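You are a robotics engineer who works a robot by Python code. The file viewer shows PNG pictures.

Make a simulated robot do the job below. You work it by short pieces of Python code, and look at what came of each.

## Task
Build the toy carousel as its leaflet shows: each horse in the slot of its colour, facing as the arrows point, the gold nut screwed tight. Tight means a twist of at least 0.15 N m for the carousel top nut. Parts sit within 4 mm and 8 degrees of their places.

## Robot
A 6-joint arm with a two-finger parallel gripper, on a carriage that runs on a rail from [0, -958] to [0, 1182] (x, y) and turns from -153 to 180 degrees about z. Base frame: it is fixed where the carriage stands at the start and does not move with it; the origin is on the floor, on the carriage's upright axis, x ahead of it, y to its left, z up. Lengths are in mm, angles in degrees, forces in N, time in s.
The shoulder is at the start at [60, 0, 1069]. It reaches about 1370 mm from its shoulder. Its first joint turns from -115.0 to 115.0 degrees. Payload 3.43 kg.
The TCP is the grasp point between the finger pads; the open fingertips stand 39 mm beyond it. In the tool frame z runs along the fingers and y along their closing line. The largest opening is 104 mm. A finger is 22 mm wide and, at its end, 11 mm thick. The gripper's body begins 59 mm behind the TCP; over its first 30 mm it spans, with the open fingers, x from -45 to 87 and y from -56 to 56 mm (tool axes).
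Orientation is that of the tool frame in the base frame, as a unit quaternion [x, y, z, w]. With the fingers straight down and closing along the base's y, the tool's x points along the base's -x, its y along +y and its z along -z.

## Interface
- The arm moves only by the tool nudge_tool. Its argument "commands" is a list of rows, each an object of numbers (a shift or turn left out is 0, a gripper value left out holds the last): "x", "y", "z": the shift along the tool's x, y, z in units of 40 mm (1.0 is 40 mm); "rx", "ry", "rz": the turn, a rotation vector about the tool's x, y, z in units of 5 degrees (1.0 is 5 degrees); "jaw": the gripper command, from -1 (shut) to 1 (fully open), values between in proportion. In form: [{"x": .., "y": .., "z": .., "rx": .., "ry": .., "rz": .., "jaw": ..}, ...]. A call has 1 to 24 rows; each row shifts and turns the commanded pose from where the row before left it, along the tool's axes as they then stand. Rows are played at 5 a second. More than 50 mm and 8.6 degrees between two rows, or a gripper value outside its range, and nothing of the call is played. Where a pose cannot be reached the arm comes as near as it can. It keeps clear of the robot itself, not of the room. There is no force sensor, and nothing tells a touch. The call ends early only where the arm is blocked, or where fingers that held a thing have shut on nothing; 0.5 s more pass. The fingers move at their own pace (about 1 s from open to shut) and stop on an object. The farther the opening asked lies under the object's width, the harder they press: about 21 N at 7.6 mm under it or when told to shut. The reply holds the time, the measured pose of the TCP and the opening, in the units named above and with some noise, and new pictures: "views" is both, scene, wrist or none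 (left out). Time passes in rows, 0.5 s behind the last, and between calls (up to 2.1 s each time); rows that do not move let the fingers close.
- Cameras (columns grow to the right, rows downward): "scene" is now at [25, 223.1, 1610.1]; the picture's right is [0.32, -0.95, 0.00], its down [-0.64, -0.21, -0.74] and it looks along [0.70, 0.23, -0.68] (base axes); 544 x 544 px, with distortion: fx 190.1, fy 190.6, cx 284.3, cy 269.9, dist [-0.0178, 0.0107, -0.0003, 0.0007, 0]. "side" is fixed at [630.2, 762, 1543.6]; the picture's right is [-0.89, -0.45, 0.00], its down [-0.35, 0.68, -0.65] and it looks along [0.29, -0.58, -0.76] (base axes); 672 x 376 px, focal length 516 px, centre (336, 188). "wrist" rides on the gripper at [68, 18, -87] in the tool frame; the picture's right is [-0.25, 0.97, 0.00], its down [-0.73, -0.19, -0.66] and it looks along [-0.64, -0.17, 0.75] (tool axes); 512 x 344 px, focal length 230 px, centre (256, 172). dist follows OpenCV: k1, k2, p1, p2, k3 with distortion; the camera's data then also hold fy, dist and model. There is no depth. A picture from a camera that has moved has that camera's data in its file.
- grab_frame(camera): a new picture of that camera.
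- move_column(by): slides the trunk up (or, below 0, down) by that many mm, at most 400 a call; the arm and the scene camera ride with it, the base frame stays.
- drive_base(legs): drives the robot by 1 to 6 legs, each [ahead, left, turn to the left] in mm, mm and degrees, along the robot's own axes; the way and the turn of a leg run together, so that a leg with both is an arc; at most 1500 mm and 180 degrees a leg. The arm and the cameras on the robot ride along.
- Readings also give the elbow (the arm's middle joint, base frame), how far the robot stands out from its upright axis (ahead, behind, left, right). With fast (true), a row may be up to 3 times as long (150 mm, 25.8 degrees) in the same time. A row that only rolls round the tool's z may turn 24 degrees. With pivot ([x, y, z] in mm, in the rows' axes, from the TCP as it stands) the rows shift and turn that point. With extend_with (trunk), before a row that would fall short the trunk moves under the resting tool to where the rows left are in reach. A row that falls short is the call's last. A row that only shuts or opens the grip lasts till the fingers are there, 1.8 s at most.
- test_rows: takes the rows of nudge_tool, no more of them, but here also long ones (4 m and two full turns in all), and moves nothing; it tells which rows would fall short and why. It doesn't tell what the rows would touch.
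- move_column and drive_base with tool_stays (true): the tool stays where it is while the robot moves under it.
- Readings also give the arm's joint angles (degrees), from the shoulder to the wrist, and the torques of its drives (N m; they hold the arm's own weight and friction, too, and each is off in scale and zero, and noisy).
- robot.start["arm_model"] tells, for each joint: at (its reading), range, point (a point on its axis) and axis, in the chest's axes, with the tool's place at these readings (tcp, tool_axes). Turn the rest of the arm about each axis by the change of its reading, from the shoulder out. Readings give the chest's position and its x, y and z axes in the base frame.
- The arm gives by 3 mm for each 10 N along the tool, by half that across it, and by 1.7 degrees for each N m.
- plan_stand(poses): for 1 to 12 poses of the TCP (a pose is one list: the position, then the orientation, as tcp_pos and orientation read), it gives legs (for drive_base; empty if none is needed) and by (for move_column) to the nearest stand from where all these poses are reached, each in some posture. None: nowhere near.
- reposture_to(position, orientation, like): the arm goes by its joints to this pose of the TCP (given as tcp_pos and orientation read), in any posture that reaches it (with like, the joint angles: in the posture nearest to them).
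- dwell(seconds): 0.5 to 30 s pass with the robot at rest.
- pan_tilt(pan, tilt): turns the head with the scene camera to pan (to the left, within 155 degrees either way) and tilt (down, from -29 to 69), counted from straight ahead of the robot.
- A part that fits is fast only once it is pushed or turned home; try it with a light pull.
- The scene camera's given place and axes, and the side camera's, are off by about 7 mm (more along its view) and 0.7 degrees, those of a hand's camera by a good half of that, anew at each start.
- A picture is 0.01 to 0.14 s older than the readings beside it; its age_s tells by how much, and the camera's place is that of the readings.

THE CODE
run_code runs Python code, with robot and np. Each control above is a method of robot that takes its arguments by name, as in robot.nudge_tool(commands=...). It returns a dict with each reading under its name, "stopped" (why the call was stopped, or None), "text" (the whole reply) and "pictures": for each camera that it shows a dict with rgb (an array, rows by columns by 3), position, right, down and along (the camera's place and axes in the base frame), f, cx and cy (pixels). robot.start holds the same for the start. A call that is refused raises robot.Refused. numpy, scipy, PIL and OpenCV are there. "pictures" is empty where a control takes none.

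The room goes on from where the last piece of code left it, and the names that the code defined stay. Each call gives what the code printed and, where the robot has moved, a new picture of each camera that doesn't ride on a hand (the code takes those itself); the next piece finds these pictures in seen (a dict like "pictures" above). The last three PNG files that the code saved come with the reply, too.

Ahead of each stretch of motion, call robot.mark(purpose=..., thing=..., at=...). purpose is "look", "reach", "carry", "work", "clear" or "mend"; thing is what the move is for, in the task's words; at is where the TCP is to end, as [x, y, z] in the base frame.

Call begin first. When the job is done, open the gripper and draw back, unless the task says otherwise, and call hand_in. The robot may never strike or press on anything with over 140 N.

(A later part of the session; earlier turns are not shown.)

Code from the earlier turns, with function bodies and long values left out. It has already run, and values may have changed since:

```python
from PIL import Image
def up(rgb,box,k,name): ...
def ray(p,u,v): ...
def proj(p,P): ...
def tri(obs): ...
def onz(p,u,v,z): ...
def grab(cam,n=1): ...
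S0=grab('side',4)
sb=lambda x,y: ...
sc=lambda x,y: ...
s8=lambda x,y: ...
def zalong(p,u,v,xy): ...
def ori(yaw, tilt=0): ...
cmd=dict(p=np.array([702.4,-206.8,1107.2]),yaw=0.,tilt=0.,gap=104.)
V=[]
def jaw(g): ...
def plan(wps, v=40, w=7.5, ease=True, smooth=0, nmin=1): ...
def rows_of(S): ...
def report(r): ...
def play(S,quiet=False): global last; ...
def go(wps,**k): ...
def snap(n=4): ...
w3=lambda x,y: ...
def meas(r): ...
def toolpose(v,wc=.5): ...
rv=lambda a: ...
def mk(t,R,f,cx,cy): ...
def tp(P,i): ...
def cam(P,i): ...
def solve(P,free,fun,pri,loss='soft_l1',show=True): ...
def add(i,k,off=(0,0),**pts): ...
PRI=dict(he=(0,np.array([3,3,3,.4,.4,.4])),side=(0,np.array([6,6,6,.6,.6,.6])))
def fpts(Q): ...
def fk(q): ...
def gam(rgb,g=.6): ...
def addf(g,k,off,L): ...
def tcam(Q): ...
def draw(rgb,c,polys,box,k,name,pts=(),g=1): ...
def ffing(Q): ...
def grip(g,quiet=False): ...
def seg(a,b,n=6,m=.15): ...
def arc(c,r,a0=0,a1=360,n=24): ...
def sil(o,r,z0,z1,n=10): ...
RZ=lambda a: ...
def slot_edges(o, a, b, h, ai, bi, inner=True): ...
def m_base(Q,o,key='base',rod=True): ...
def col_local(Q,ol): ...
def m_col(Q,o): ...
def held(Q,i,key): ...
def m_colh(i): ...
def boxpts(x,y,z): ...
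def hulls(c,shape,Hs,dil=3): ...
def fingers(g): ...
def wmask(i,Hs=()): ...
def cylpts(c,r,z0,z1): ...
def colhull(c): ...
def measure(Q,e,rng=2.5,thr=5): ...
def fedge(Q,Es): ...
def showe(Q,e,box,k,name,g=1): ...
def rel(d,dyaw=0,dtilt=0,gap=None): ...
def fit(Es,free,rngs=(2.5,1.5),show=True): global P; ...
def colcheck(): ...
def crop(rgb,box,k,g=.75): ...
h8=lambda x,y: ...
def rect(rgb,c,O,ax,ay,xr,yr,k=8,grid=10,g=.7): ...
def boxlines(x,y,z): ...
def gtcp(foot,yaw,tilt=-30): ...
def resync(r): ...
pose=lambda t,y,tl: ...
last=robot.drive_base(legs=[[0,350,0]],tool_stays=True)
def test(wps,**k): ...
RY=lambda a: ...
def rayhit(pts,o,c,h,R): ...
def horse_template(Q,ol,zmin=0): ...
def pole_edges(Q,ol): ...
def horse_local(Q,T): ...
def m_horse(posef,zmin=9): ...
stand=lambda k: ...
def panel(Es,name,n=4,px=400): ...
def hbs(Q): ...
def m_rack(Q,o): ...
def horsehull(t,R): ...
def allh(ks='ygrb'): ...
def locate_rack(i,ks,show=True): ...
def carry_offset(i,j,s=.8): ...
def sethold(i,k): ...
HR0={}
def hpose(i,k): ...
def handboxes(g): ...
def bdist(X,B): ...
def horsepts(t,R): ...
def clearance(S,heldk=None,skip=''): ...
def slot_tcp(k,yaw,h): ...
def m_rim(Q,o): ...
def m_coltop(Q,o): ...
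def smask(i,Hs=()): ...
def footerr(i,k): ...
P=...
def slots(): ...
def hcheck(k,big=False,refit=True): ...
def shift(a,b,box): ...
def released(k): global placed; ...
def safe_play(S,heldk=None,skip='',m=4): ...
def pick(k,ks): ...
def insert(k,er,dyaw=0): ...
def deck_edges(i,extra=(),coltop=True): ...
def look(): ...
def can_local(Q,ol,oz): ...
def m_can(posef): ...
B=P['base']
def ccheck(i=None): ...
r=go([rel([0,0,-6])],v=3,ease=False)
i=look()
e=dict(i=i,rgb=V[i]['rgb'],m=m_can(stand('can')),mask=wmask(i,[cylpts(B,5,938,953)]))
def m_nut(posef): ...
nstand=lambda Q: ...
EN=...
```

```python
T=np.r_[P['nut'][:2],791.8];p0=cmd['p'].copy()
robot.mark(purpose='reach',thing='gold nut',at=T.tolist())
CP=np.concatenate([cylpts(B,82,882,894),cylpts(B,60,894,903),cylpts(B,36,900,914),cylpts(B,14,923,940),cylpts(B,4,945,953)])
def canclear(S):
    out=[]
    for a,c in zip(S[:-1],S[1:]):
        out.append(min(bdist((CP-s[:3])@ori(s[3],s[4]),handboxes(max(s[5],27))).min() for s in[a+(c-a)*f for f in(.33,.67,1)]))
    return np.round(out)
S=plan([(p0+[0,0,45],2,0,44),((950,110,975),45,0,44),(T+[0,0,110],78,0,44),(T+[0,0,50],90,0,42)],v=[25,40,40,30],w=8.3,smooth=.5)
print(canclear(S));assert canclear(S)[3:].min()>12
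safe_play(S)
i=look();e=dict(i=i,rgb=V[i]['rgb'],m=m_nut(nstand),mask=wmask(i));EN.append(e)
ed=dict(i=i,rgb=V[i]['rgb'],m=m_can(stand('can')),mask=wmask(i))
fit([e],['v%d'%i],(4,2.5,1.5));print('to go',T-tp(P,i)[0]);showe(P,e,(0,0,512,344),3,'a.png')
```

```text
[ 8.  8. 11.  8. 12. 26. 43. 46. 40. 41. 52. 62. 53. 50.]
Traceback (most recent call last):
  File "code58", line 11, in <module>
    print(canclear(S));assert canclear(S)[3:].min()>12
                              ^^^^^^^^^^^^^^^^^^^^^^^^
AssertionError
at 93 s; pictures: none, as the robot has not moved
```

```python
S=plan([(p0+[0,0,54],2,0,44),((950,110,985),45,0,44),(T+[0,0,110],78,0,44),(T+[0,0,50],90,0,42)],v=[25,40,40,30],w=8.3,smooth=.5)
print(canclear(S));assert canclear(S)[3:].min()>12
safe_play(S)
i=look();e=dict(i=i,rgb=V[i]['rgb'],m=m_nut(nstand),mask=wmask(i));EN.append(e)
fit([e],['v%d'%i],(4,2.5,1.5));print('to go',T-tp(P,i)[0]);showe(P,e,(0,0,512,344),3,'a.png')
```

```text
[ 8.  8. 18. 17. 17. 23. 37. 54. 51. 44. 44. 55. 63. 52. 50.]
15 {'rod': 17.9, 'col': 14.8, 'y': 58.5, 'g': 43.7, 'r': 60.3, 'b': 43.7} every row is in reach
t 96.8 tcp [1003.0, 65.0, 843.6] err [-0.5  -0.23  1.8 ] rot [ 0.16 -0.32 -0.08] gap 41.3 stop None
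   q [16.9, 61.8, 0.0, 73.9, 0.3, 44.1, -107.1] tau [-4.55, -55.69, -2.11, -10.32, -0.69, -0.48, -0.7] chest [-0.7, 351.2, 1068.9]
view 55
v55 [-0.36  0.55 -0.95  0.01 -0.   -0.  ] +- [0.13 0.22 0.52 0.08 0.08 0.08]
rms 0.8597597597525863
to go [  0.61  -0.43 -49.95]
at 97 s; pictures: scene, side, a.png
```

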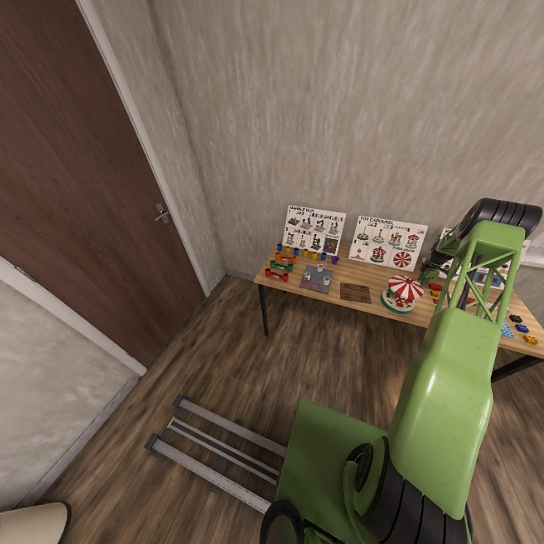

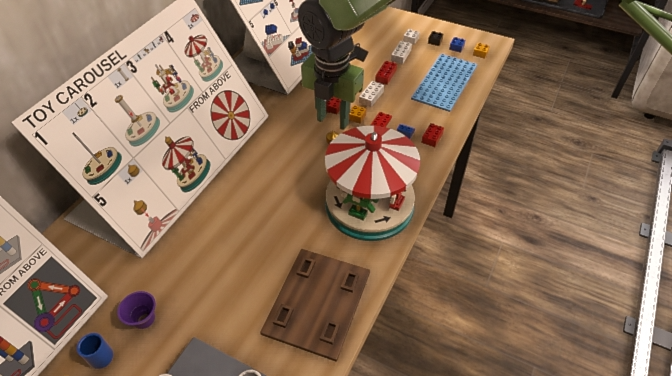

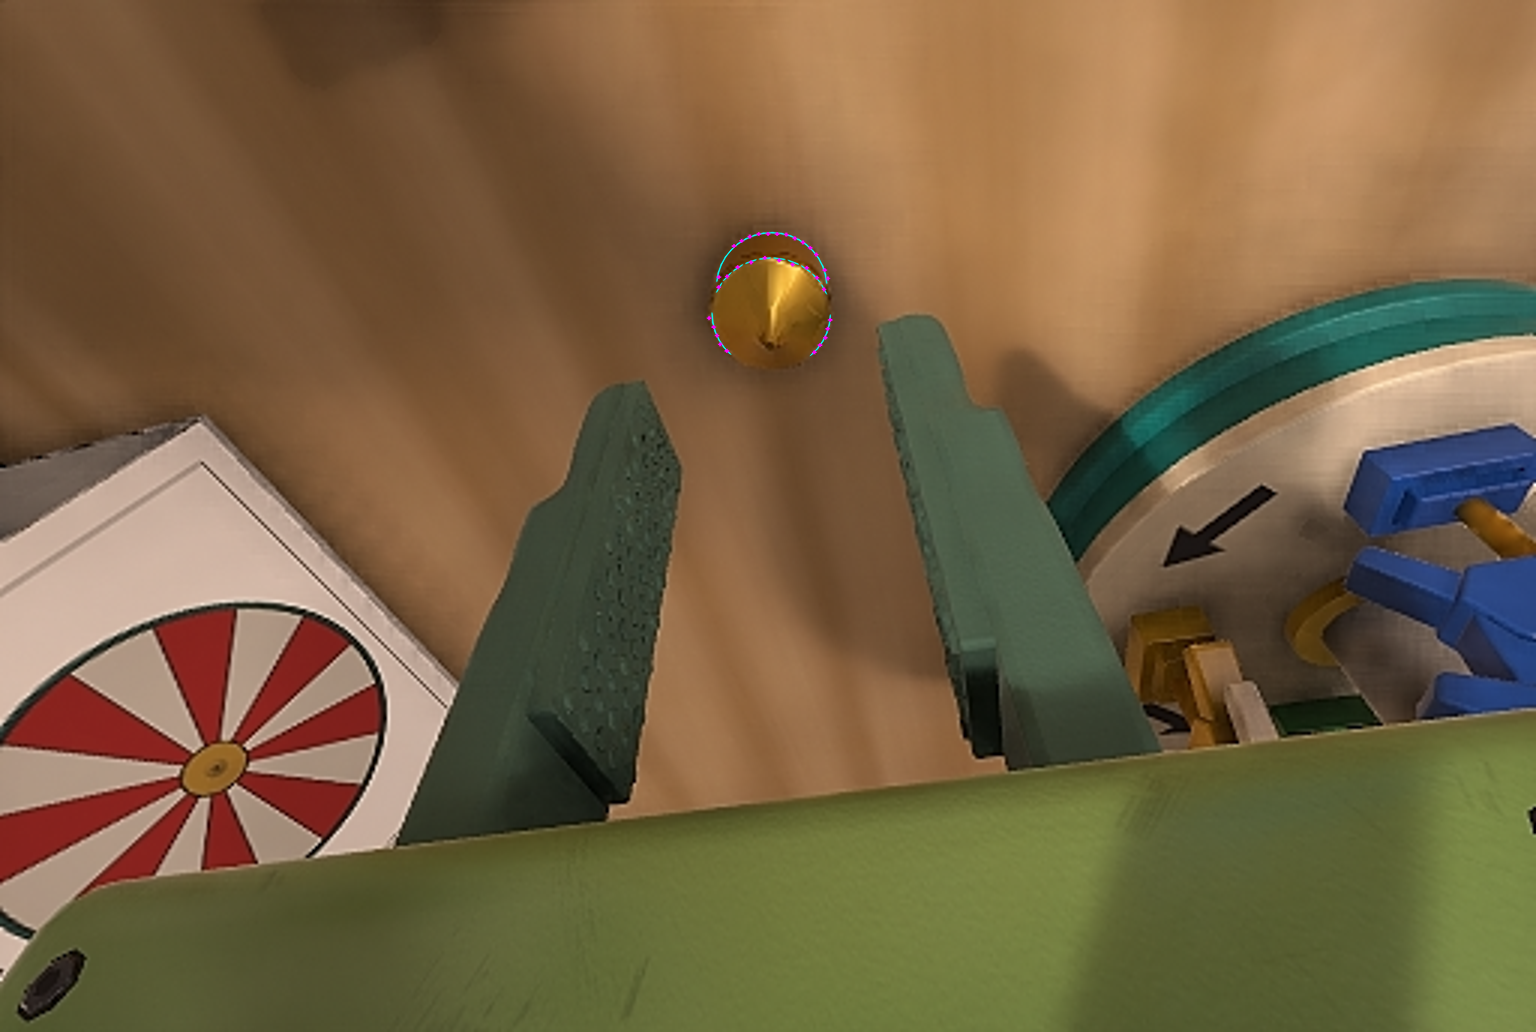

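```python
go([rel([.3,-.3,-28],gap=38),rel([.3,-.3,-49.3],gap=35)],v=[22,12])
i=look();e=dict(i=i,rgb=V[i]['rgb'],m=m_nut(nstand),mask=wmask(i));EN.append(e)
fit([e],['v%d'%i],(4,2.5,1.5));print('to go',T-tp(P,i)[0])
ED=[dict(i=j,rgb=V[j]['rgb'],m=lambda Q,o:m_base(Q,o,rod=False),mask=wmask(j,allh()+colhull(P['colb']))) for j in(55,56)]
PRI['nut']=(P['nut'].copy(),np.array([3,3,1.]))
fit(EN+ED,['v55','v56','nut','nd'],(2.5,1.5));t,R=tp(P,i);print('nut in tool',R.T@(P['nut']-t))
showe(P,e,(200,80,320,190),10,'a.png',.8);showe(P,ED[1],(0,0,512,344),2,'b.png')
```

```text
t 98.2 tcp [1002.7, 65.3, 793.0] err [-1.1   0.37  0.5 ] rot [ 0.16 -0.32 -0.08] gap 36.9 stop None
   q [16.9, 64.8, 0.0, 73.5, 0.3, 41.4, -107.1] tau [-5.81, -56.78, -1.23, -11.22, -0.57, -0.27, -0.5] chest [-0.5, 351.2, 1068.9]
view 56
v56 [ 0.16 -0.08 -0.51  0.01 -0.01 -0.  ] +- [0.09 0.23 0.42 0.08 0.08 0.08]
rms 1.20192592211047
to go [ 0.1   0.19 -0.44]
v55 [-0.74 -0.02  1.23  0.12  0.04 -0.01] +- [0.14 0.19 0.23 0.06 0.07 0.06]
v56 [-0.12  0.16 -0.14 -0.   -0.04  0.05] +- [0.11 0.22 0.23 0.08 0.07 0.07]
nut [1003.23   65.4   765.67] +- [0.1  0.08 0.2 ]
nd [13.45 14.96] +- [0.04 0.17]
rms 1.0053148491732644
nut in tool [-0.05  0.06 26.95]
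at 98 s; pictures: scene, side, a.png, b.png
```

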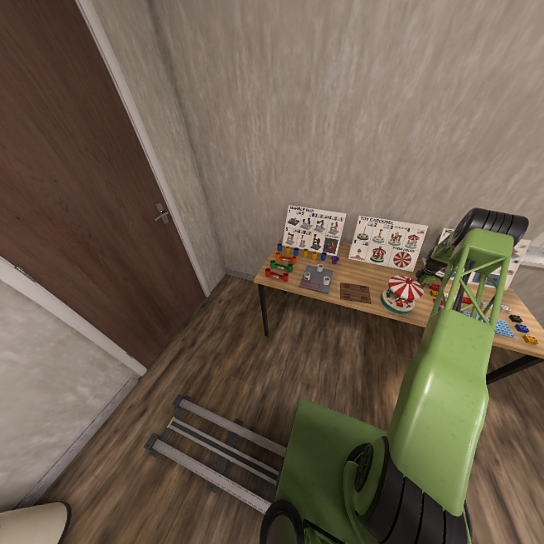

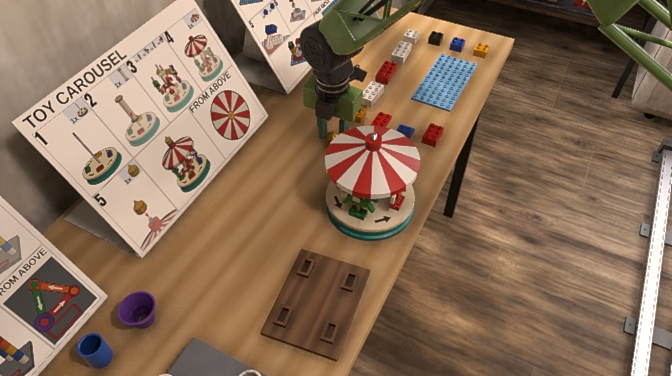

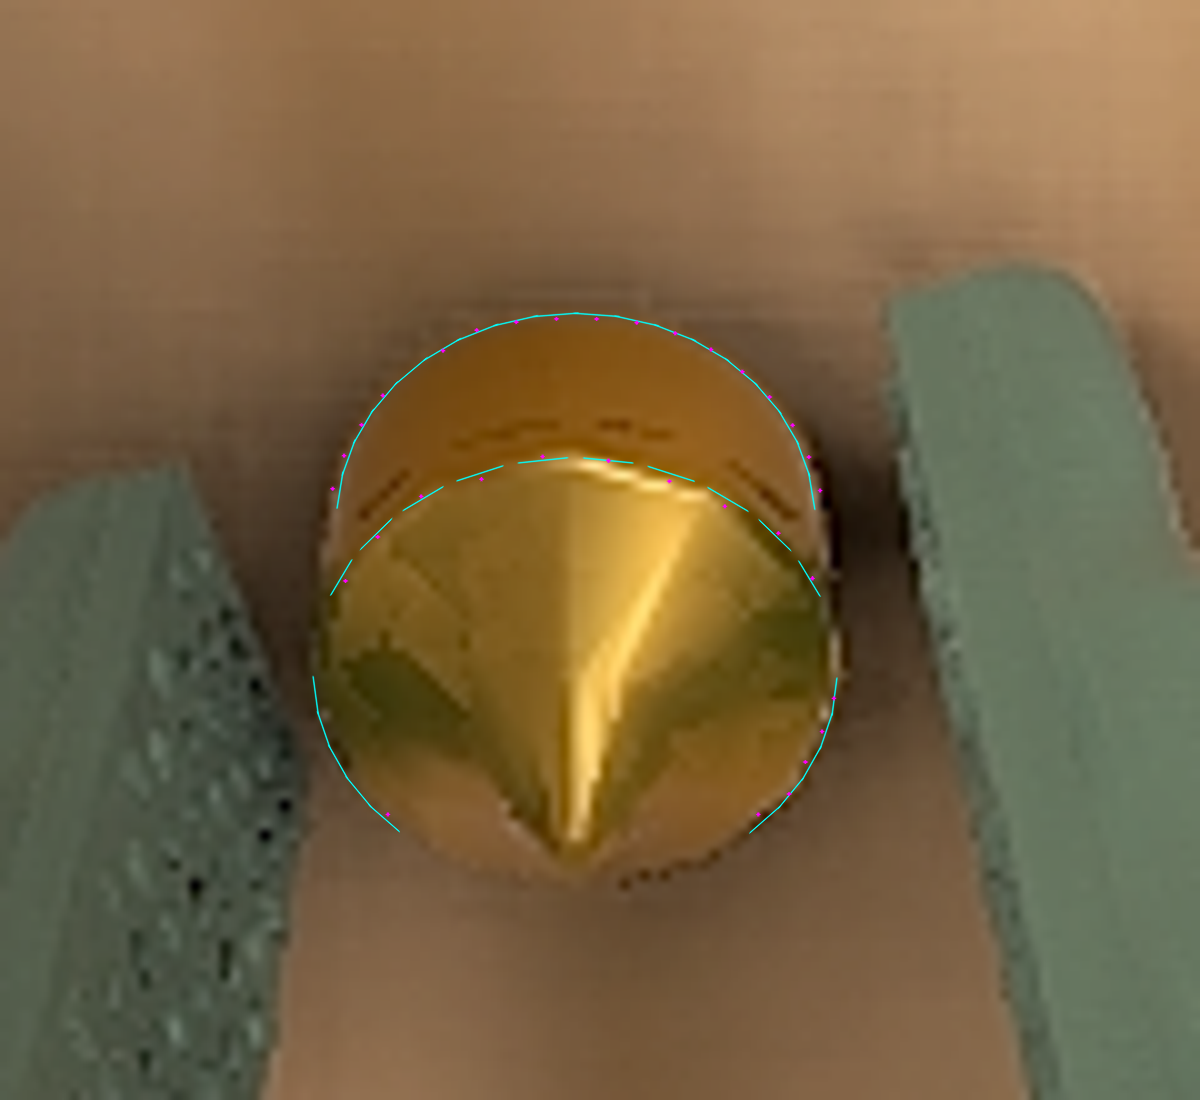

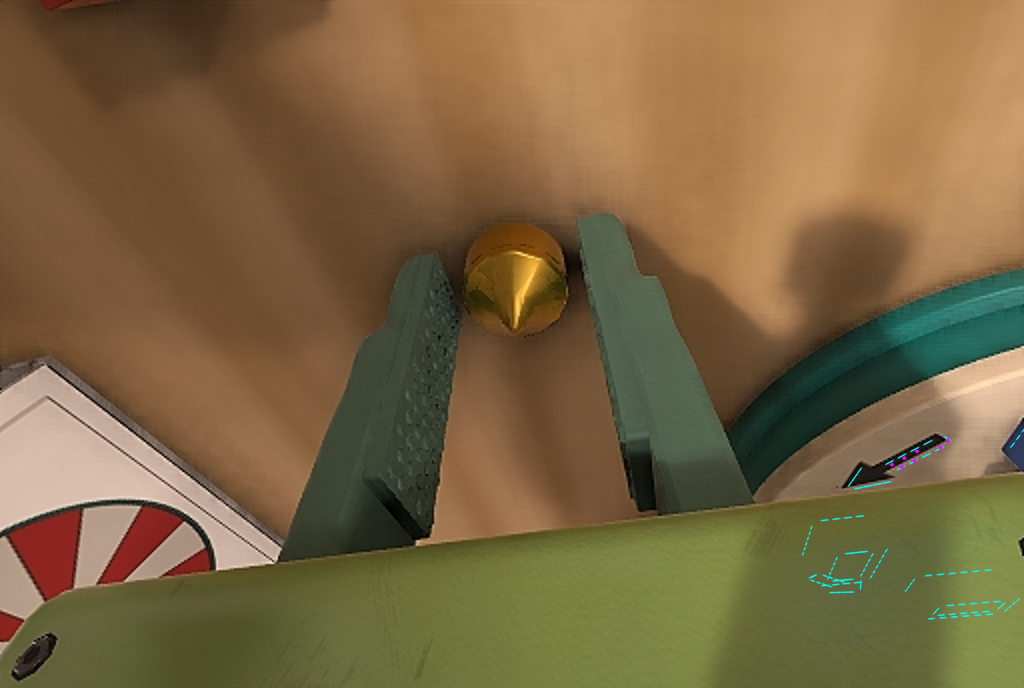

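```python
HR0['n']=R.T.copy();P['Hn']=np.r_[R.T@(P['nut']-t),0,0,0];PRI['Hn']=(P['Hn'].copy(),np.array([.5,.5,.5,.3,.3,.01]))
grip(0);assert 23<last['finger_gap']<29
p0=cmd['p'].copy()
robot.mark(purpose='carry',thing='gold nut',at=[B[0],B[1],980])
S=plan([(p0+[0,0,30],90,0,0),(p0+[-15,10,185],118,0,0),((900,155,1012),143,0,0),((B[0]+.8,B[1],1005),150,0,0),((B[0]+.8,B[1],988),150,0,0)],v=[22,42,40,30,14],w=8.3,smooth=.5)
print(canclear(S));assert canclear(S).min()>12
r=safe_play(S);print(r['text'])
def ncheck(fitnut=True,pics=True):
    i=look();en=dict(i=i,rgb=V[i]['rgb'],m=m_nut(hpose(i,'n')),mask=wmask(i))
    if fitnut: fit([en],['Hn'],(3,1.5),show=False)
    t,R=hpose(i,'n')(P)
    e=dict(i=i,rgb=V[i]['rgb'],m=m_can(stand('can')),mask=wmask(i,[cylpts(B,5,938,953),cylpts(t,14,t[2]-1,t[2]+16)]))
    es=dict(i='s',rgb=V[i]['S'],m=m_can(stand('can')),mask=smask(i,[boxpts(*b)@tp(P,i)[1].T+tp(P,i)[0] for b in handboxes(27)]))
    fit([e,es],['v%d'%i,'can'],(4,2.5,1.5),show=False);t,R=hpose(i,'n')(P);er=t-[0,0,2.1]-P['can'][:3]
    print('   Hn',P['Hn'][:3],'canopy',P['can']-P['base'],'rms %.2f'%np.sqrt(np.mean(fedge(P,[e])**2)),'nut bottom - knob top',er,'base px',shift(V[53]['S'],V[i]['S'],(335,200,410,245)))
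    if pics:
        showe(P,e,(0,0,512,344),2,'a.png');Image.fromarray(crop(V[i]['rgb'],(200,70,320,190),8,.8)).save('b.png');Image.fromarray(crop(V[i]['S'],(315,90,435,250),6,.9)).save('c.png')
    return er
er=ncheck()
```

```text
t 99.0 tcp [1002.8, 65.3, 792.7] err [-1.    0.37  0.2 ] rot [ 0.16 -0.32 -0.08] gap 28.0 stop None
   q [16.9, 64.8, 0.0, 73.5, 0.3, 41.4, -107.1] tau [-5.06, -57.21, -0.81, -10.94, -0.61, -0.39, -0.64] chest [-0.5, 351.2, 1068.9]
[50. 50. 50. 65. 75. 78. 79. 76. 59. 38. 29. 19. 14.]
13 {'rod': 13.7, 'col': 57.0, 'y': 73.4, 'g': 87.6, 'r': 89.0, 'b': 63.1} every row is in reach
t 102.1 tcp [858.6, 189.1, 988.9] err [-2.15  1.35  0.9 ] rot [ 0.02 -0.36 -0.13] gap 28.0 stop None
   q [11.6, 42.7, 0.0, 100.6, 0.1, 36.4, -161.6] tau [-4.42, -45.05, -1.08, -11.06, -0.4, -0.43, -0.72] chest [-0.7, 351.2, 1068.9]
time_s: 102.1
tcp_pos: [858.6, 189.1, 988.9]
orientation: [0.966, -0.26, 0.003, -0.001]
finger_gap: 28.0
joint angles: [11.6, 42.7, 0.0, 100.6, 0.1, 36.4, -161.6]
joint torques: [-4.42, -45.05, -1.08, -11.06, -0.4, -0.43, -0.72]
elbow: [551.2, 248.5, 1545.1]
joints allow a turn about the tool's z of: [330.0, -10.0]
trunk travel left (down, up): [-684.0, 306.0]
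robot x, y, heading: [0.8, 354.0, -0.0]
stands out: [933.0, 294.0, 1060.0, 1540.0]
chest position: [-0.7, 351.2, 1068.9]
chest axes: [[1.0, -0.0006, 0.0001], [0.0006, 1.0, 0.0], [-0.0001, 0.0, 1.0]]
head pan, tilt: [18.5, 42.5]
view 57
   Hn [ 0.02 -0.14 26.86] canopy [  0.19   0.3  143.02   0.12] rms 0.30 nut bottom - knob top [-1.33  0.3  19.3 ] base px [0.01 0.01]
at 102 s; pictures: scene, side, a.png, b.png, c.png
```

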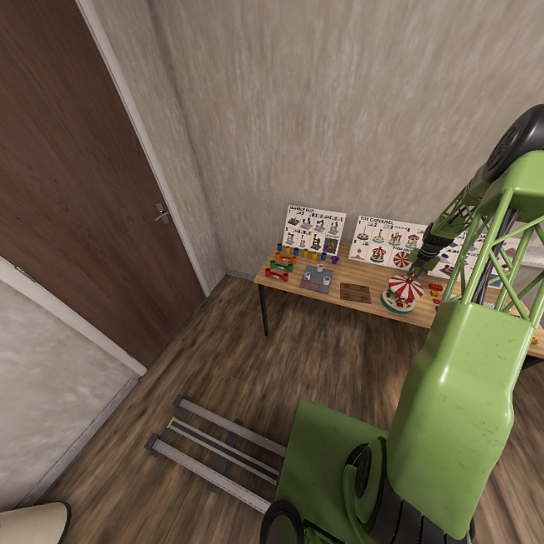

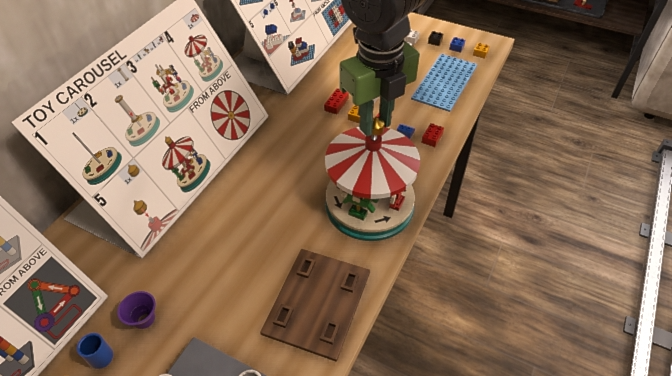

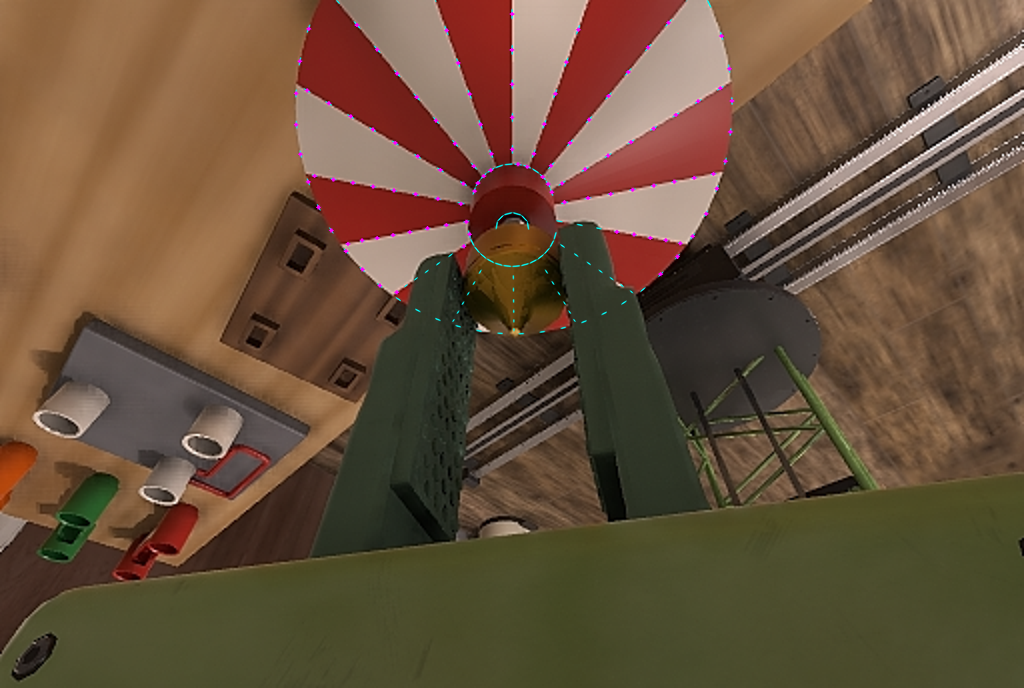

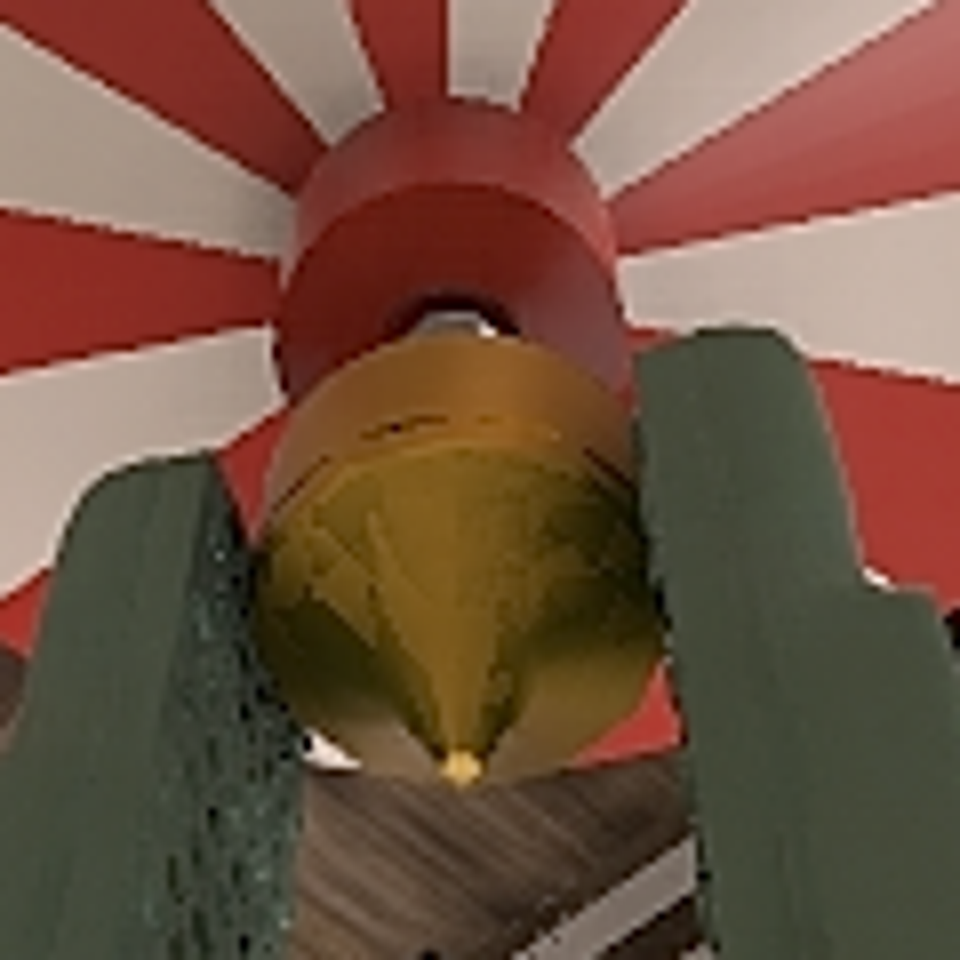

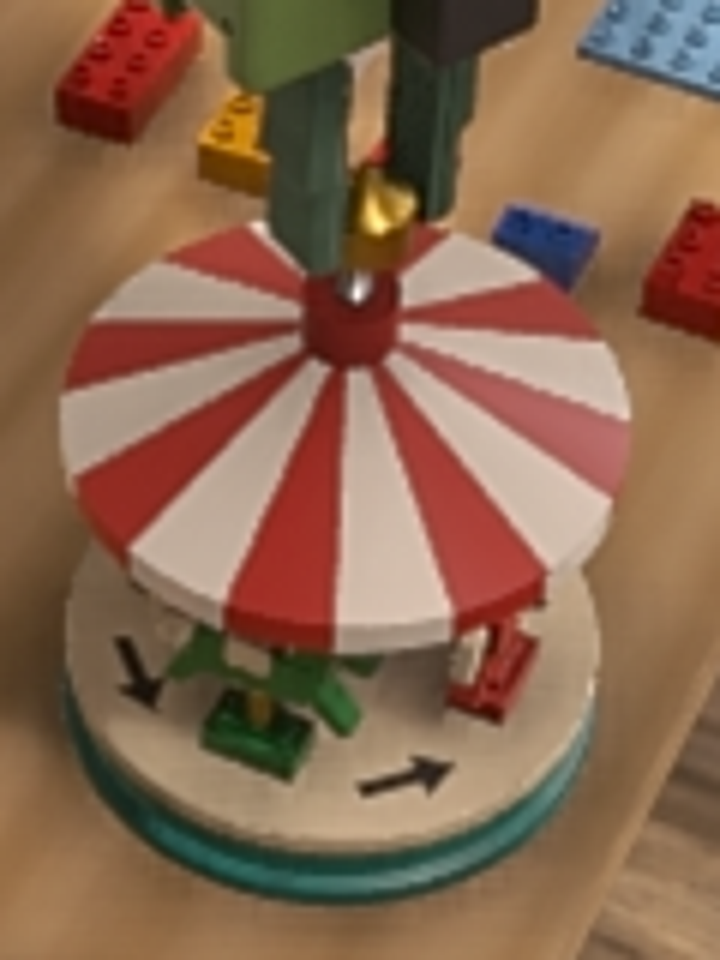

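```python
zc0=cmd['p'][2]-19.3
go([rel([1.2,-.5,-4]),rel([1.2,-.5,-12.5])],v=[4.3,3],ease=False)
print('commanded height',cmd['p'][2]-zc0);er=ncheck()
```

```text
t 103.1 tcp [861.5, 186.6, 976.7] err [-0.45 -0.65  1.2 ] rot [ 0.02 -0.36 -0.13] gap 28.0 stop None
   q [11.6, 43.6, 0.0, 100.6, 0.1, 35.4, -161.6] tau [-6.03, -44.35, -1.0, -9.65, -0.51, -0.43, -0.86] chest [-0.6, 351.2, 1068.9]
commanded height 6.7999999999999545
view 58
   Hn [ 0.05  0.01 26.98] canopy [  0.05   0.13 142.93   0.03] rms 0.38 nut bottom - knob top [ 0.27 -0.34  7.  ] base px [0.02 0.01]
at 103 s; pictures: scene, side, a.png, b.png, c.png
```

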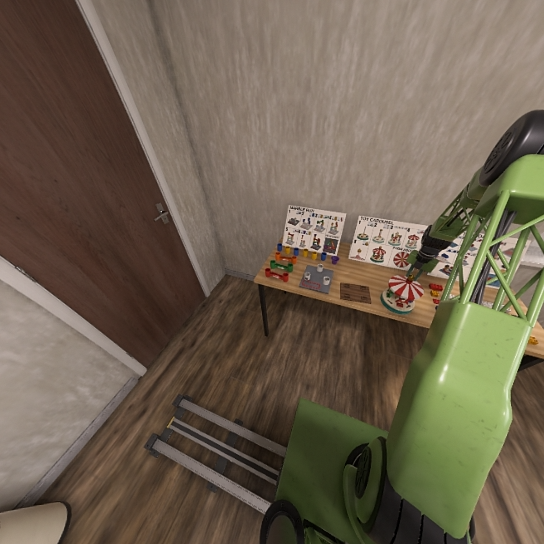

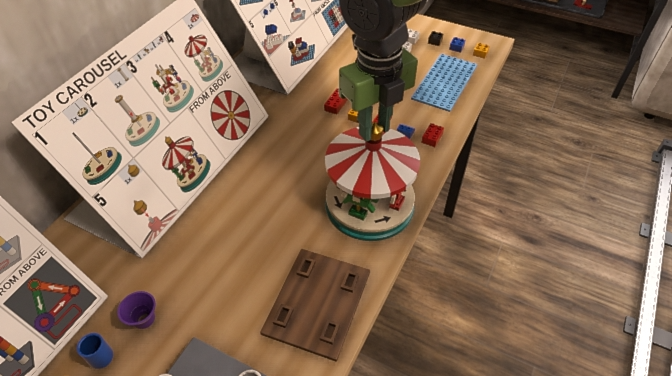

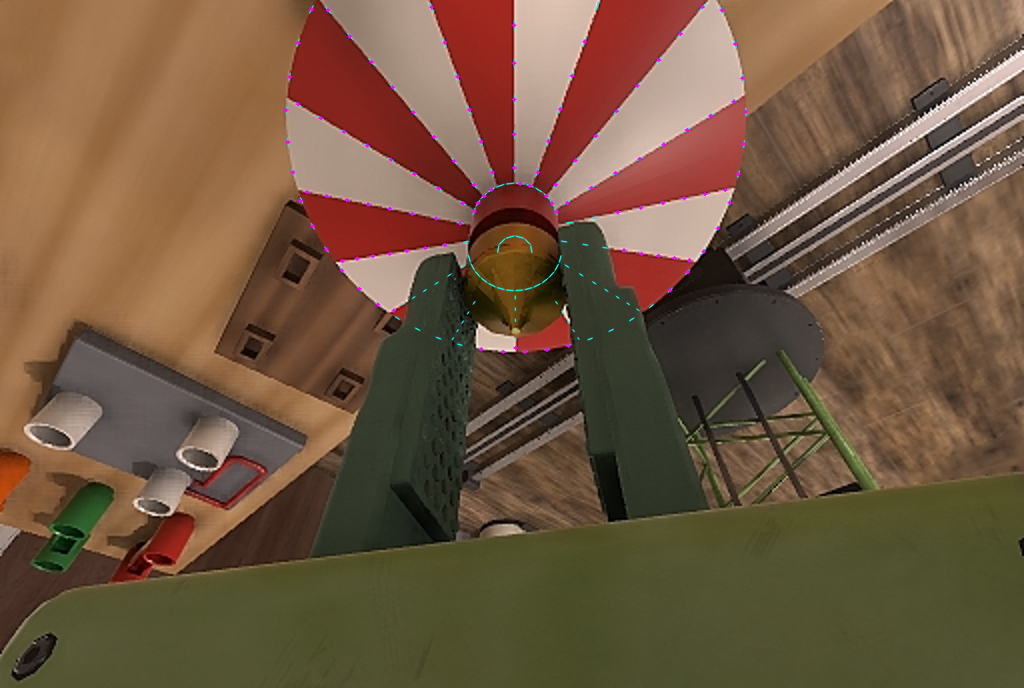

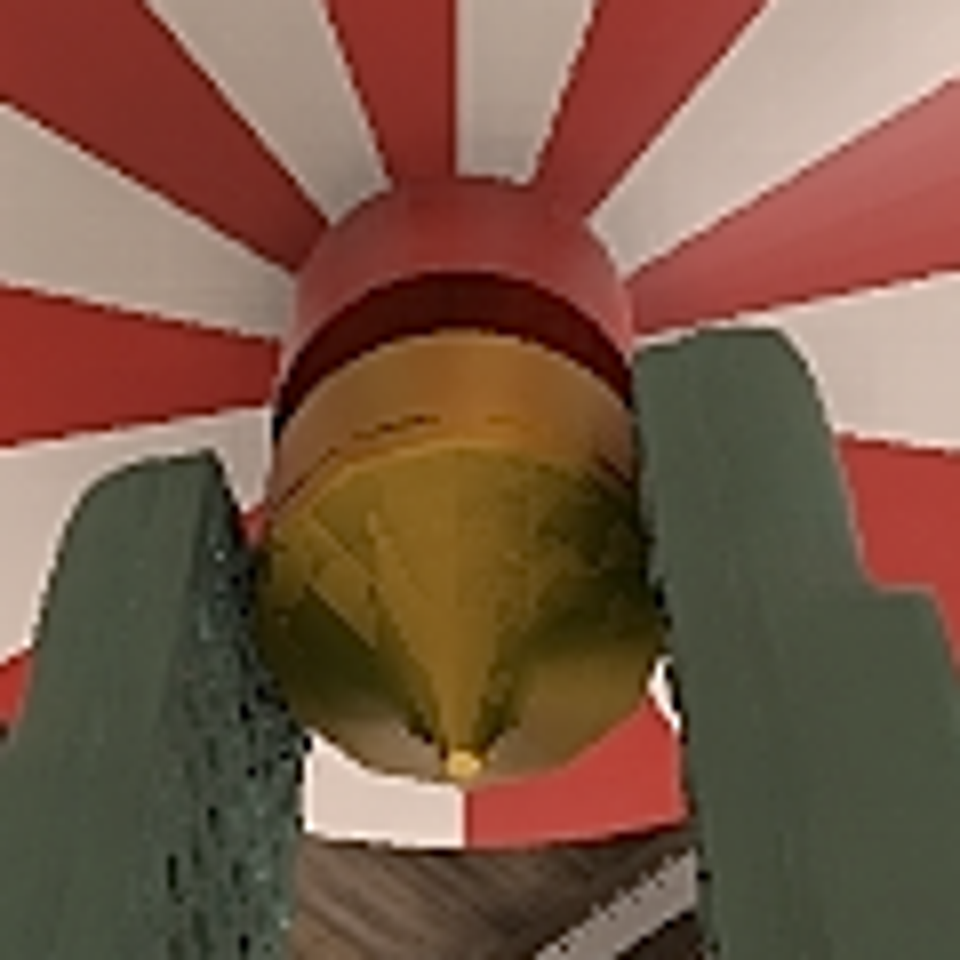

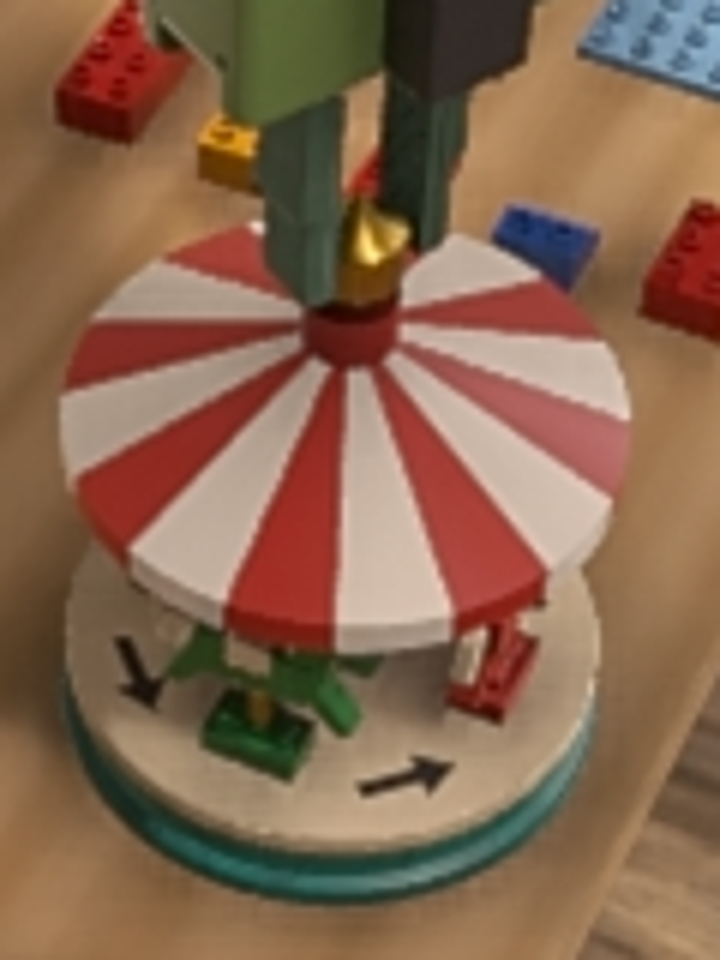

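```python
robot.mark(purpose='work',thing='gold nut',at=[B[0],B[1],969])
go([rel([-.2,.2,-3])],v=1.5,ease=False)
print('commanded height',cmd['p'][2]-zc0);er=ncheck()
```

```text
t 103.8 tcp [861.5, 186.6, 976.7] err [-0.25 -0.85  4.2 ] rot [ 0.02 -0.36 -0.13] gap 28.0 stop None
   q [11.6, 43.6, 0.0, 100.6, 0.1, 35.4, -161.6] tau [-6.29, -41.39, -0.92, -8.04, -0.59, -0.3, -0.53] chest [-0.8, 351.2, 1069.0]
commanded height 3.7999999999999545
view 59
   Hn [ 0.03  0.01 27.01] canopy [  0.03   0.14 142.94   0.03] rms 0.39 nut bottom - knob top [ 0.28 -0.32  6.96] base px [ 0.02 -0.02]
at 104 s; pictures: scene, side, a.png, b.png, c.png
```

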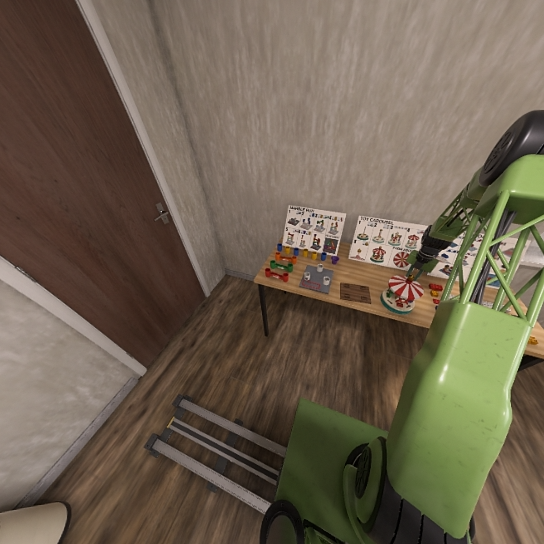

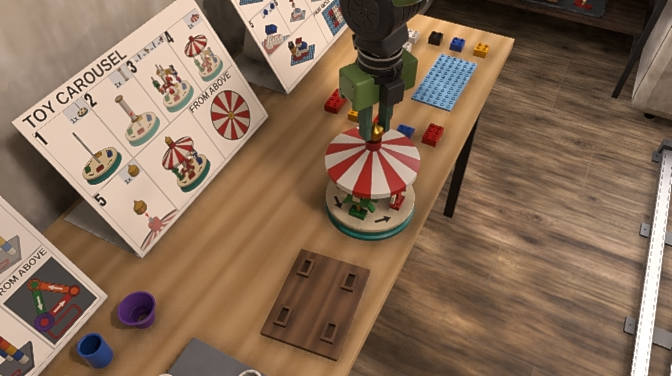

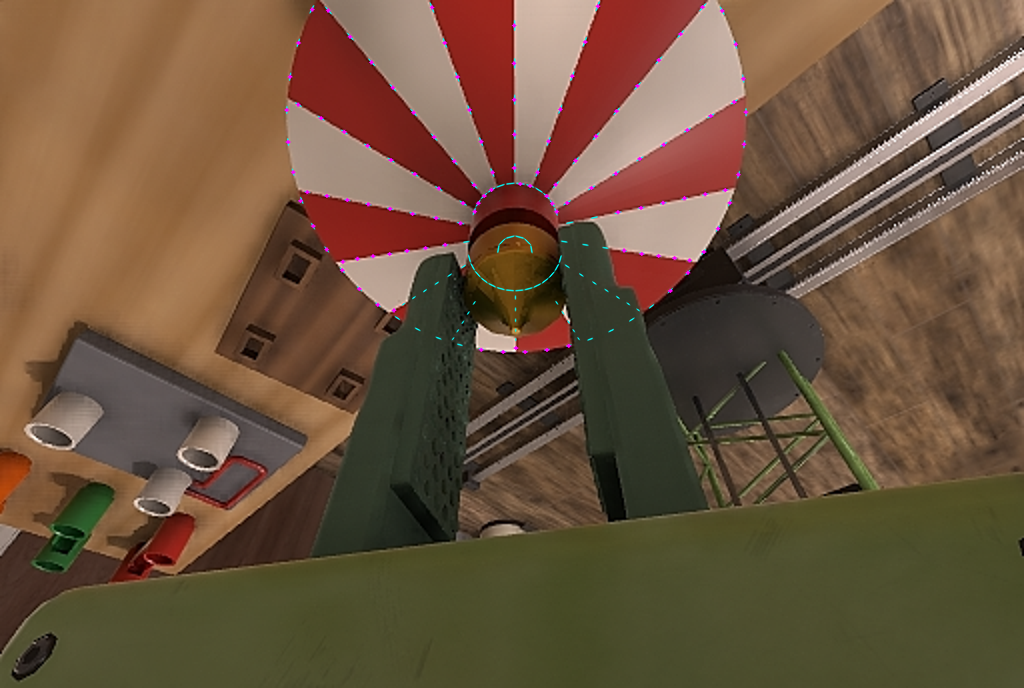

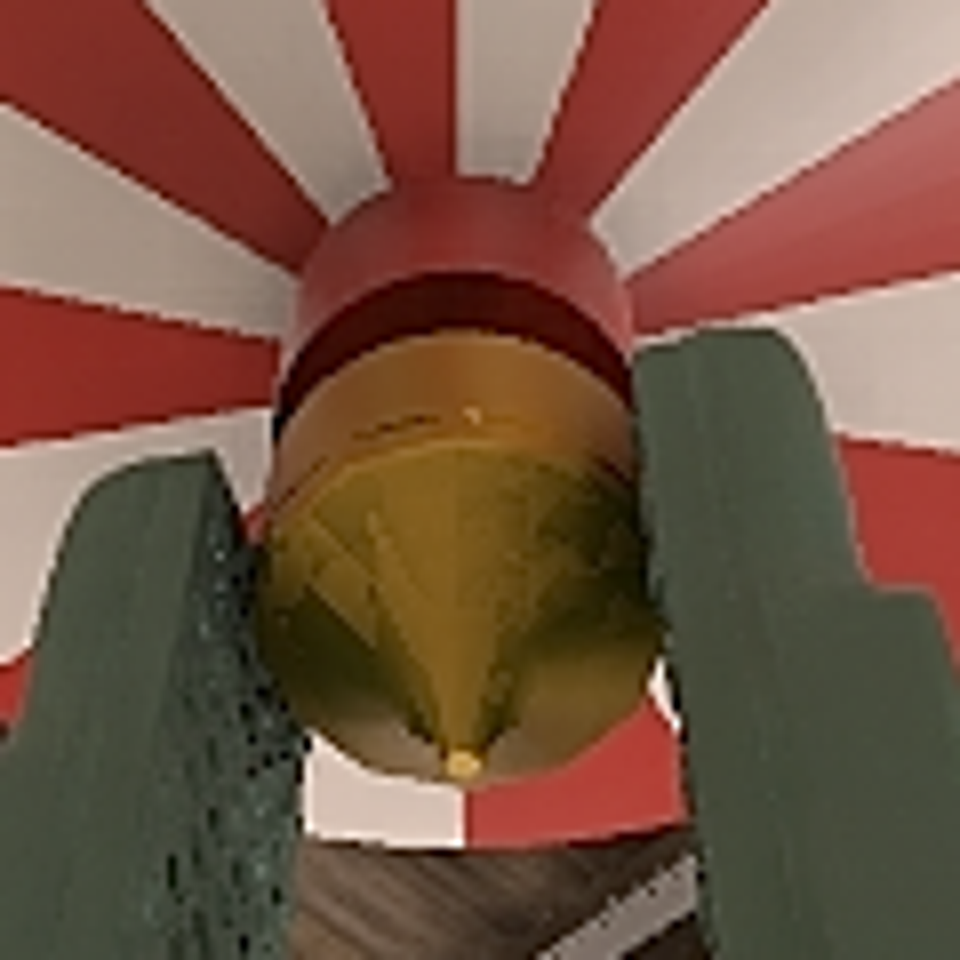

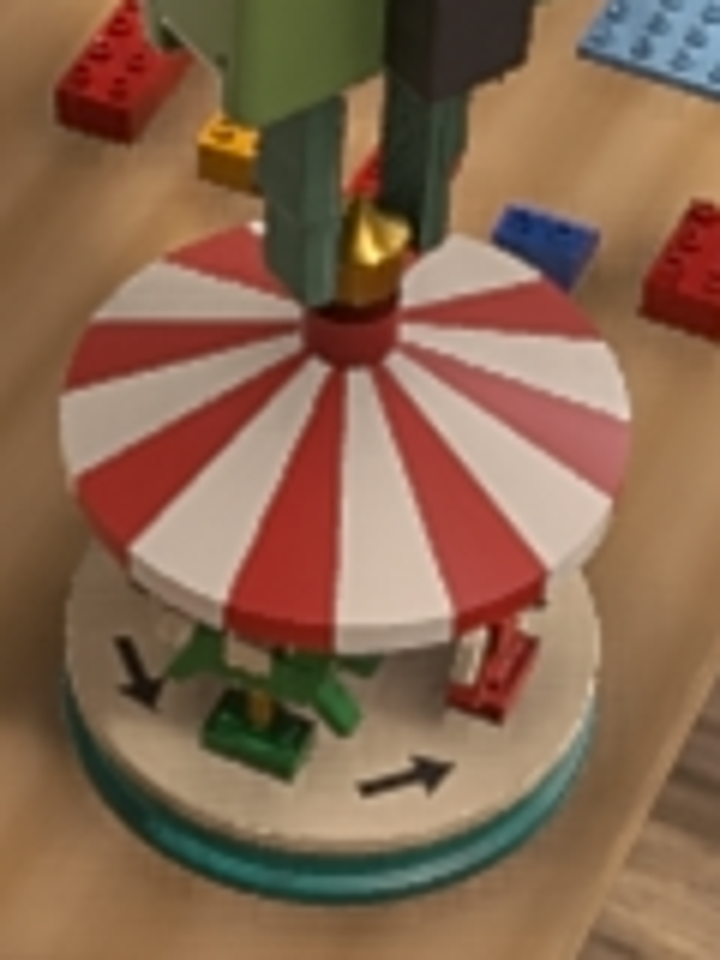

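```python
def turn(a,dz=0,step=20):
    n=int(np.ceil(abs(a)/step));s0=np.r_[cmd['p'],cmd['yaw'],cmd['tilt'],cmd['gap']];S=[s0]
    if dz:
        a0=np.sign(a)*min(8,abs(a)/2);S.append(s0+[0,0,dz,a0,0,0]);a-=a0;n=int(np.ceil(abs(a)/step))
    S+=[S[-1]+[0,0,0,a*(j+1)/n,0,0] for j in range(n)]
    return play(np.array(S))
turn(-160);print('yaw',cmd['yaw'],'commanded height',cmd['p'][2]-zc0);er=ncheck()
```

```text
t 106.0 tcp [860.5, 187.6, 976.1] err [-1.25  0.15  3.6 ] rot [-0.26 -0.32  0.24] gap 28.0 stop None
   q [11.5, 43.6, 0.0, 100.7, -0.4, 35.4, -1.3] tau [-5.61, -42.16, -1.07, -11.33, -0.37, -1.05, -0.81] chest [-1.0, 351.2, 1068.9]
yaw -10.0 commanded height 3.7999999999999545
view 60
   Hn [ 0.03  0.07 26.86] canopy [  0.37   0.14 143.14  -0.13] rms 0.41 nut bottom - knob top [-0.98  0.09  6.58] base px [-0.06 -0.11]
at 106 s; pictures: scene, side, a.png, b.png, c.png
```

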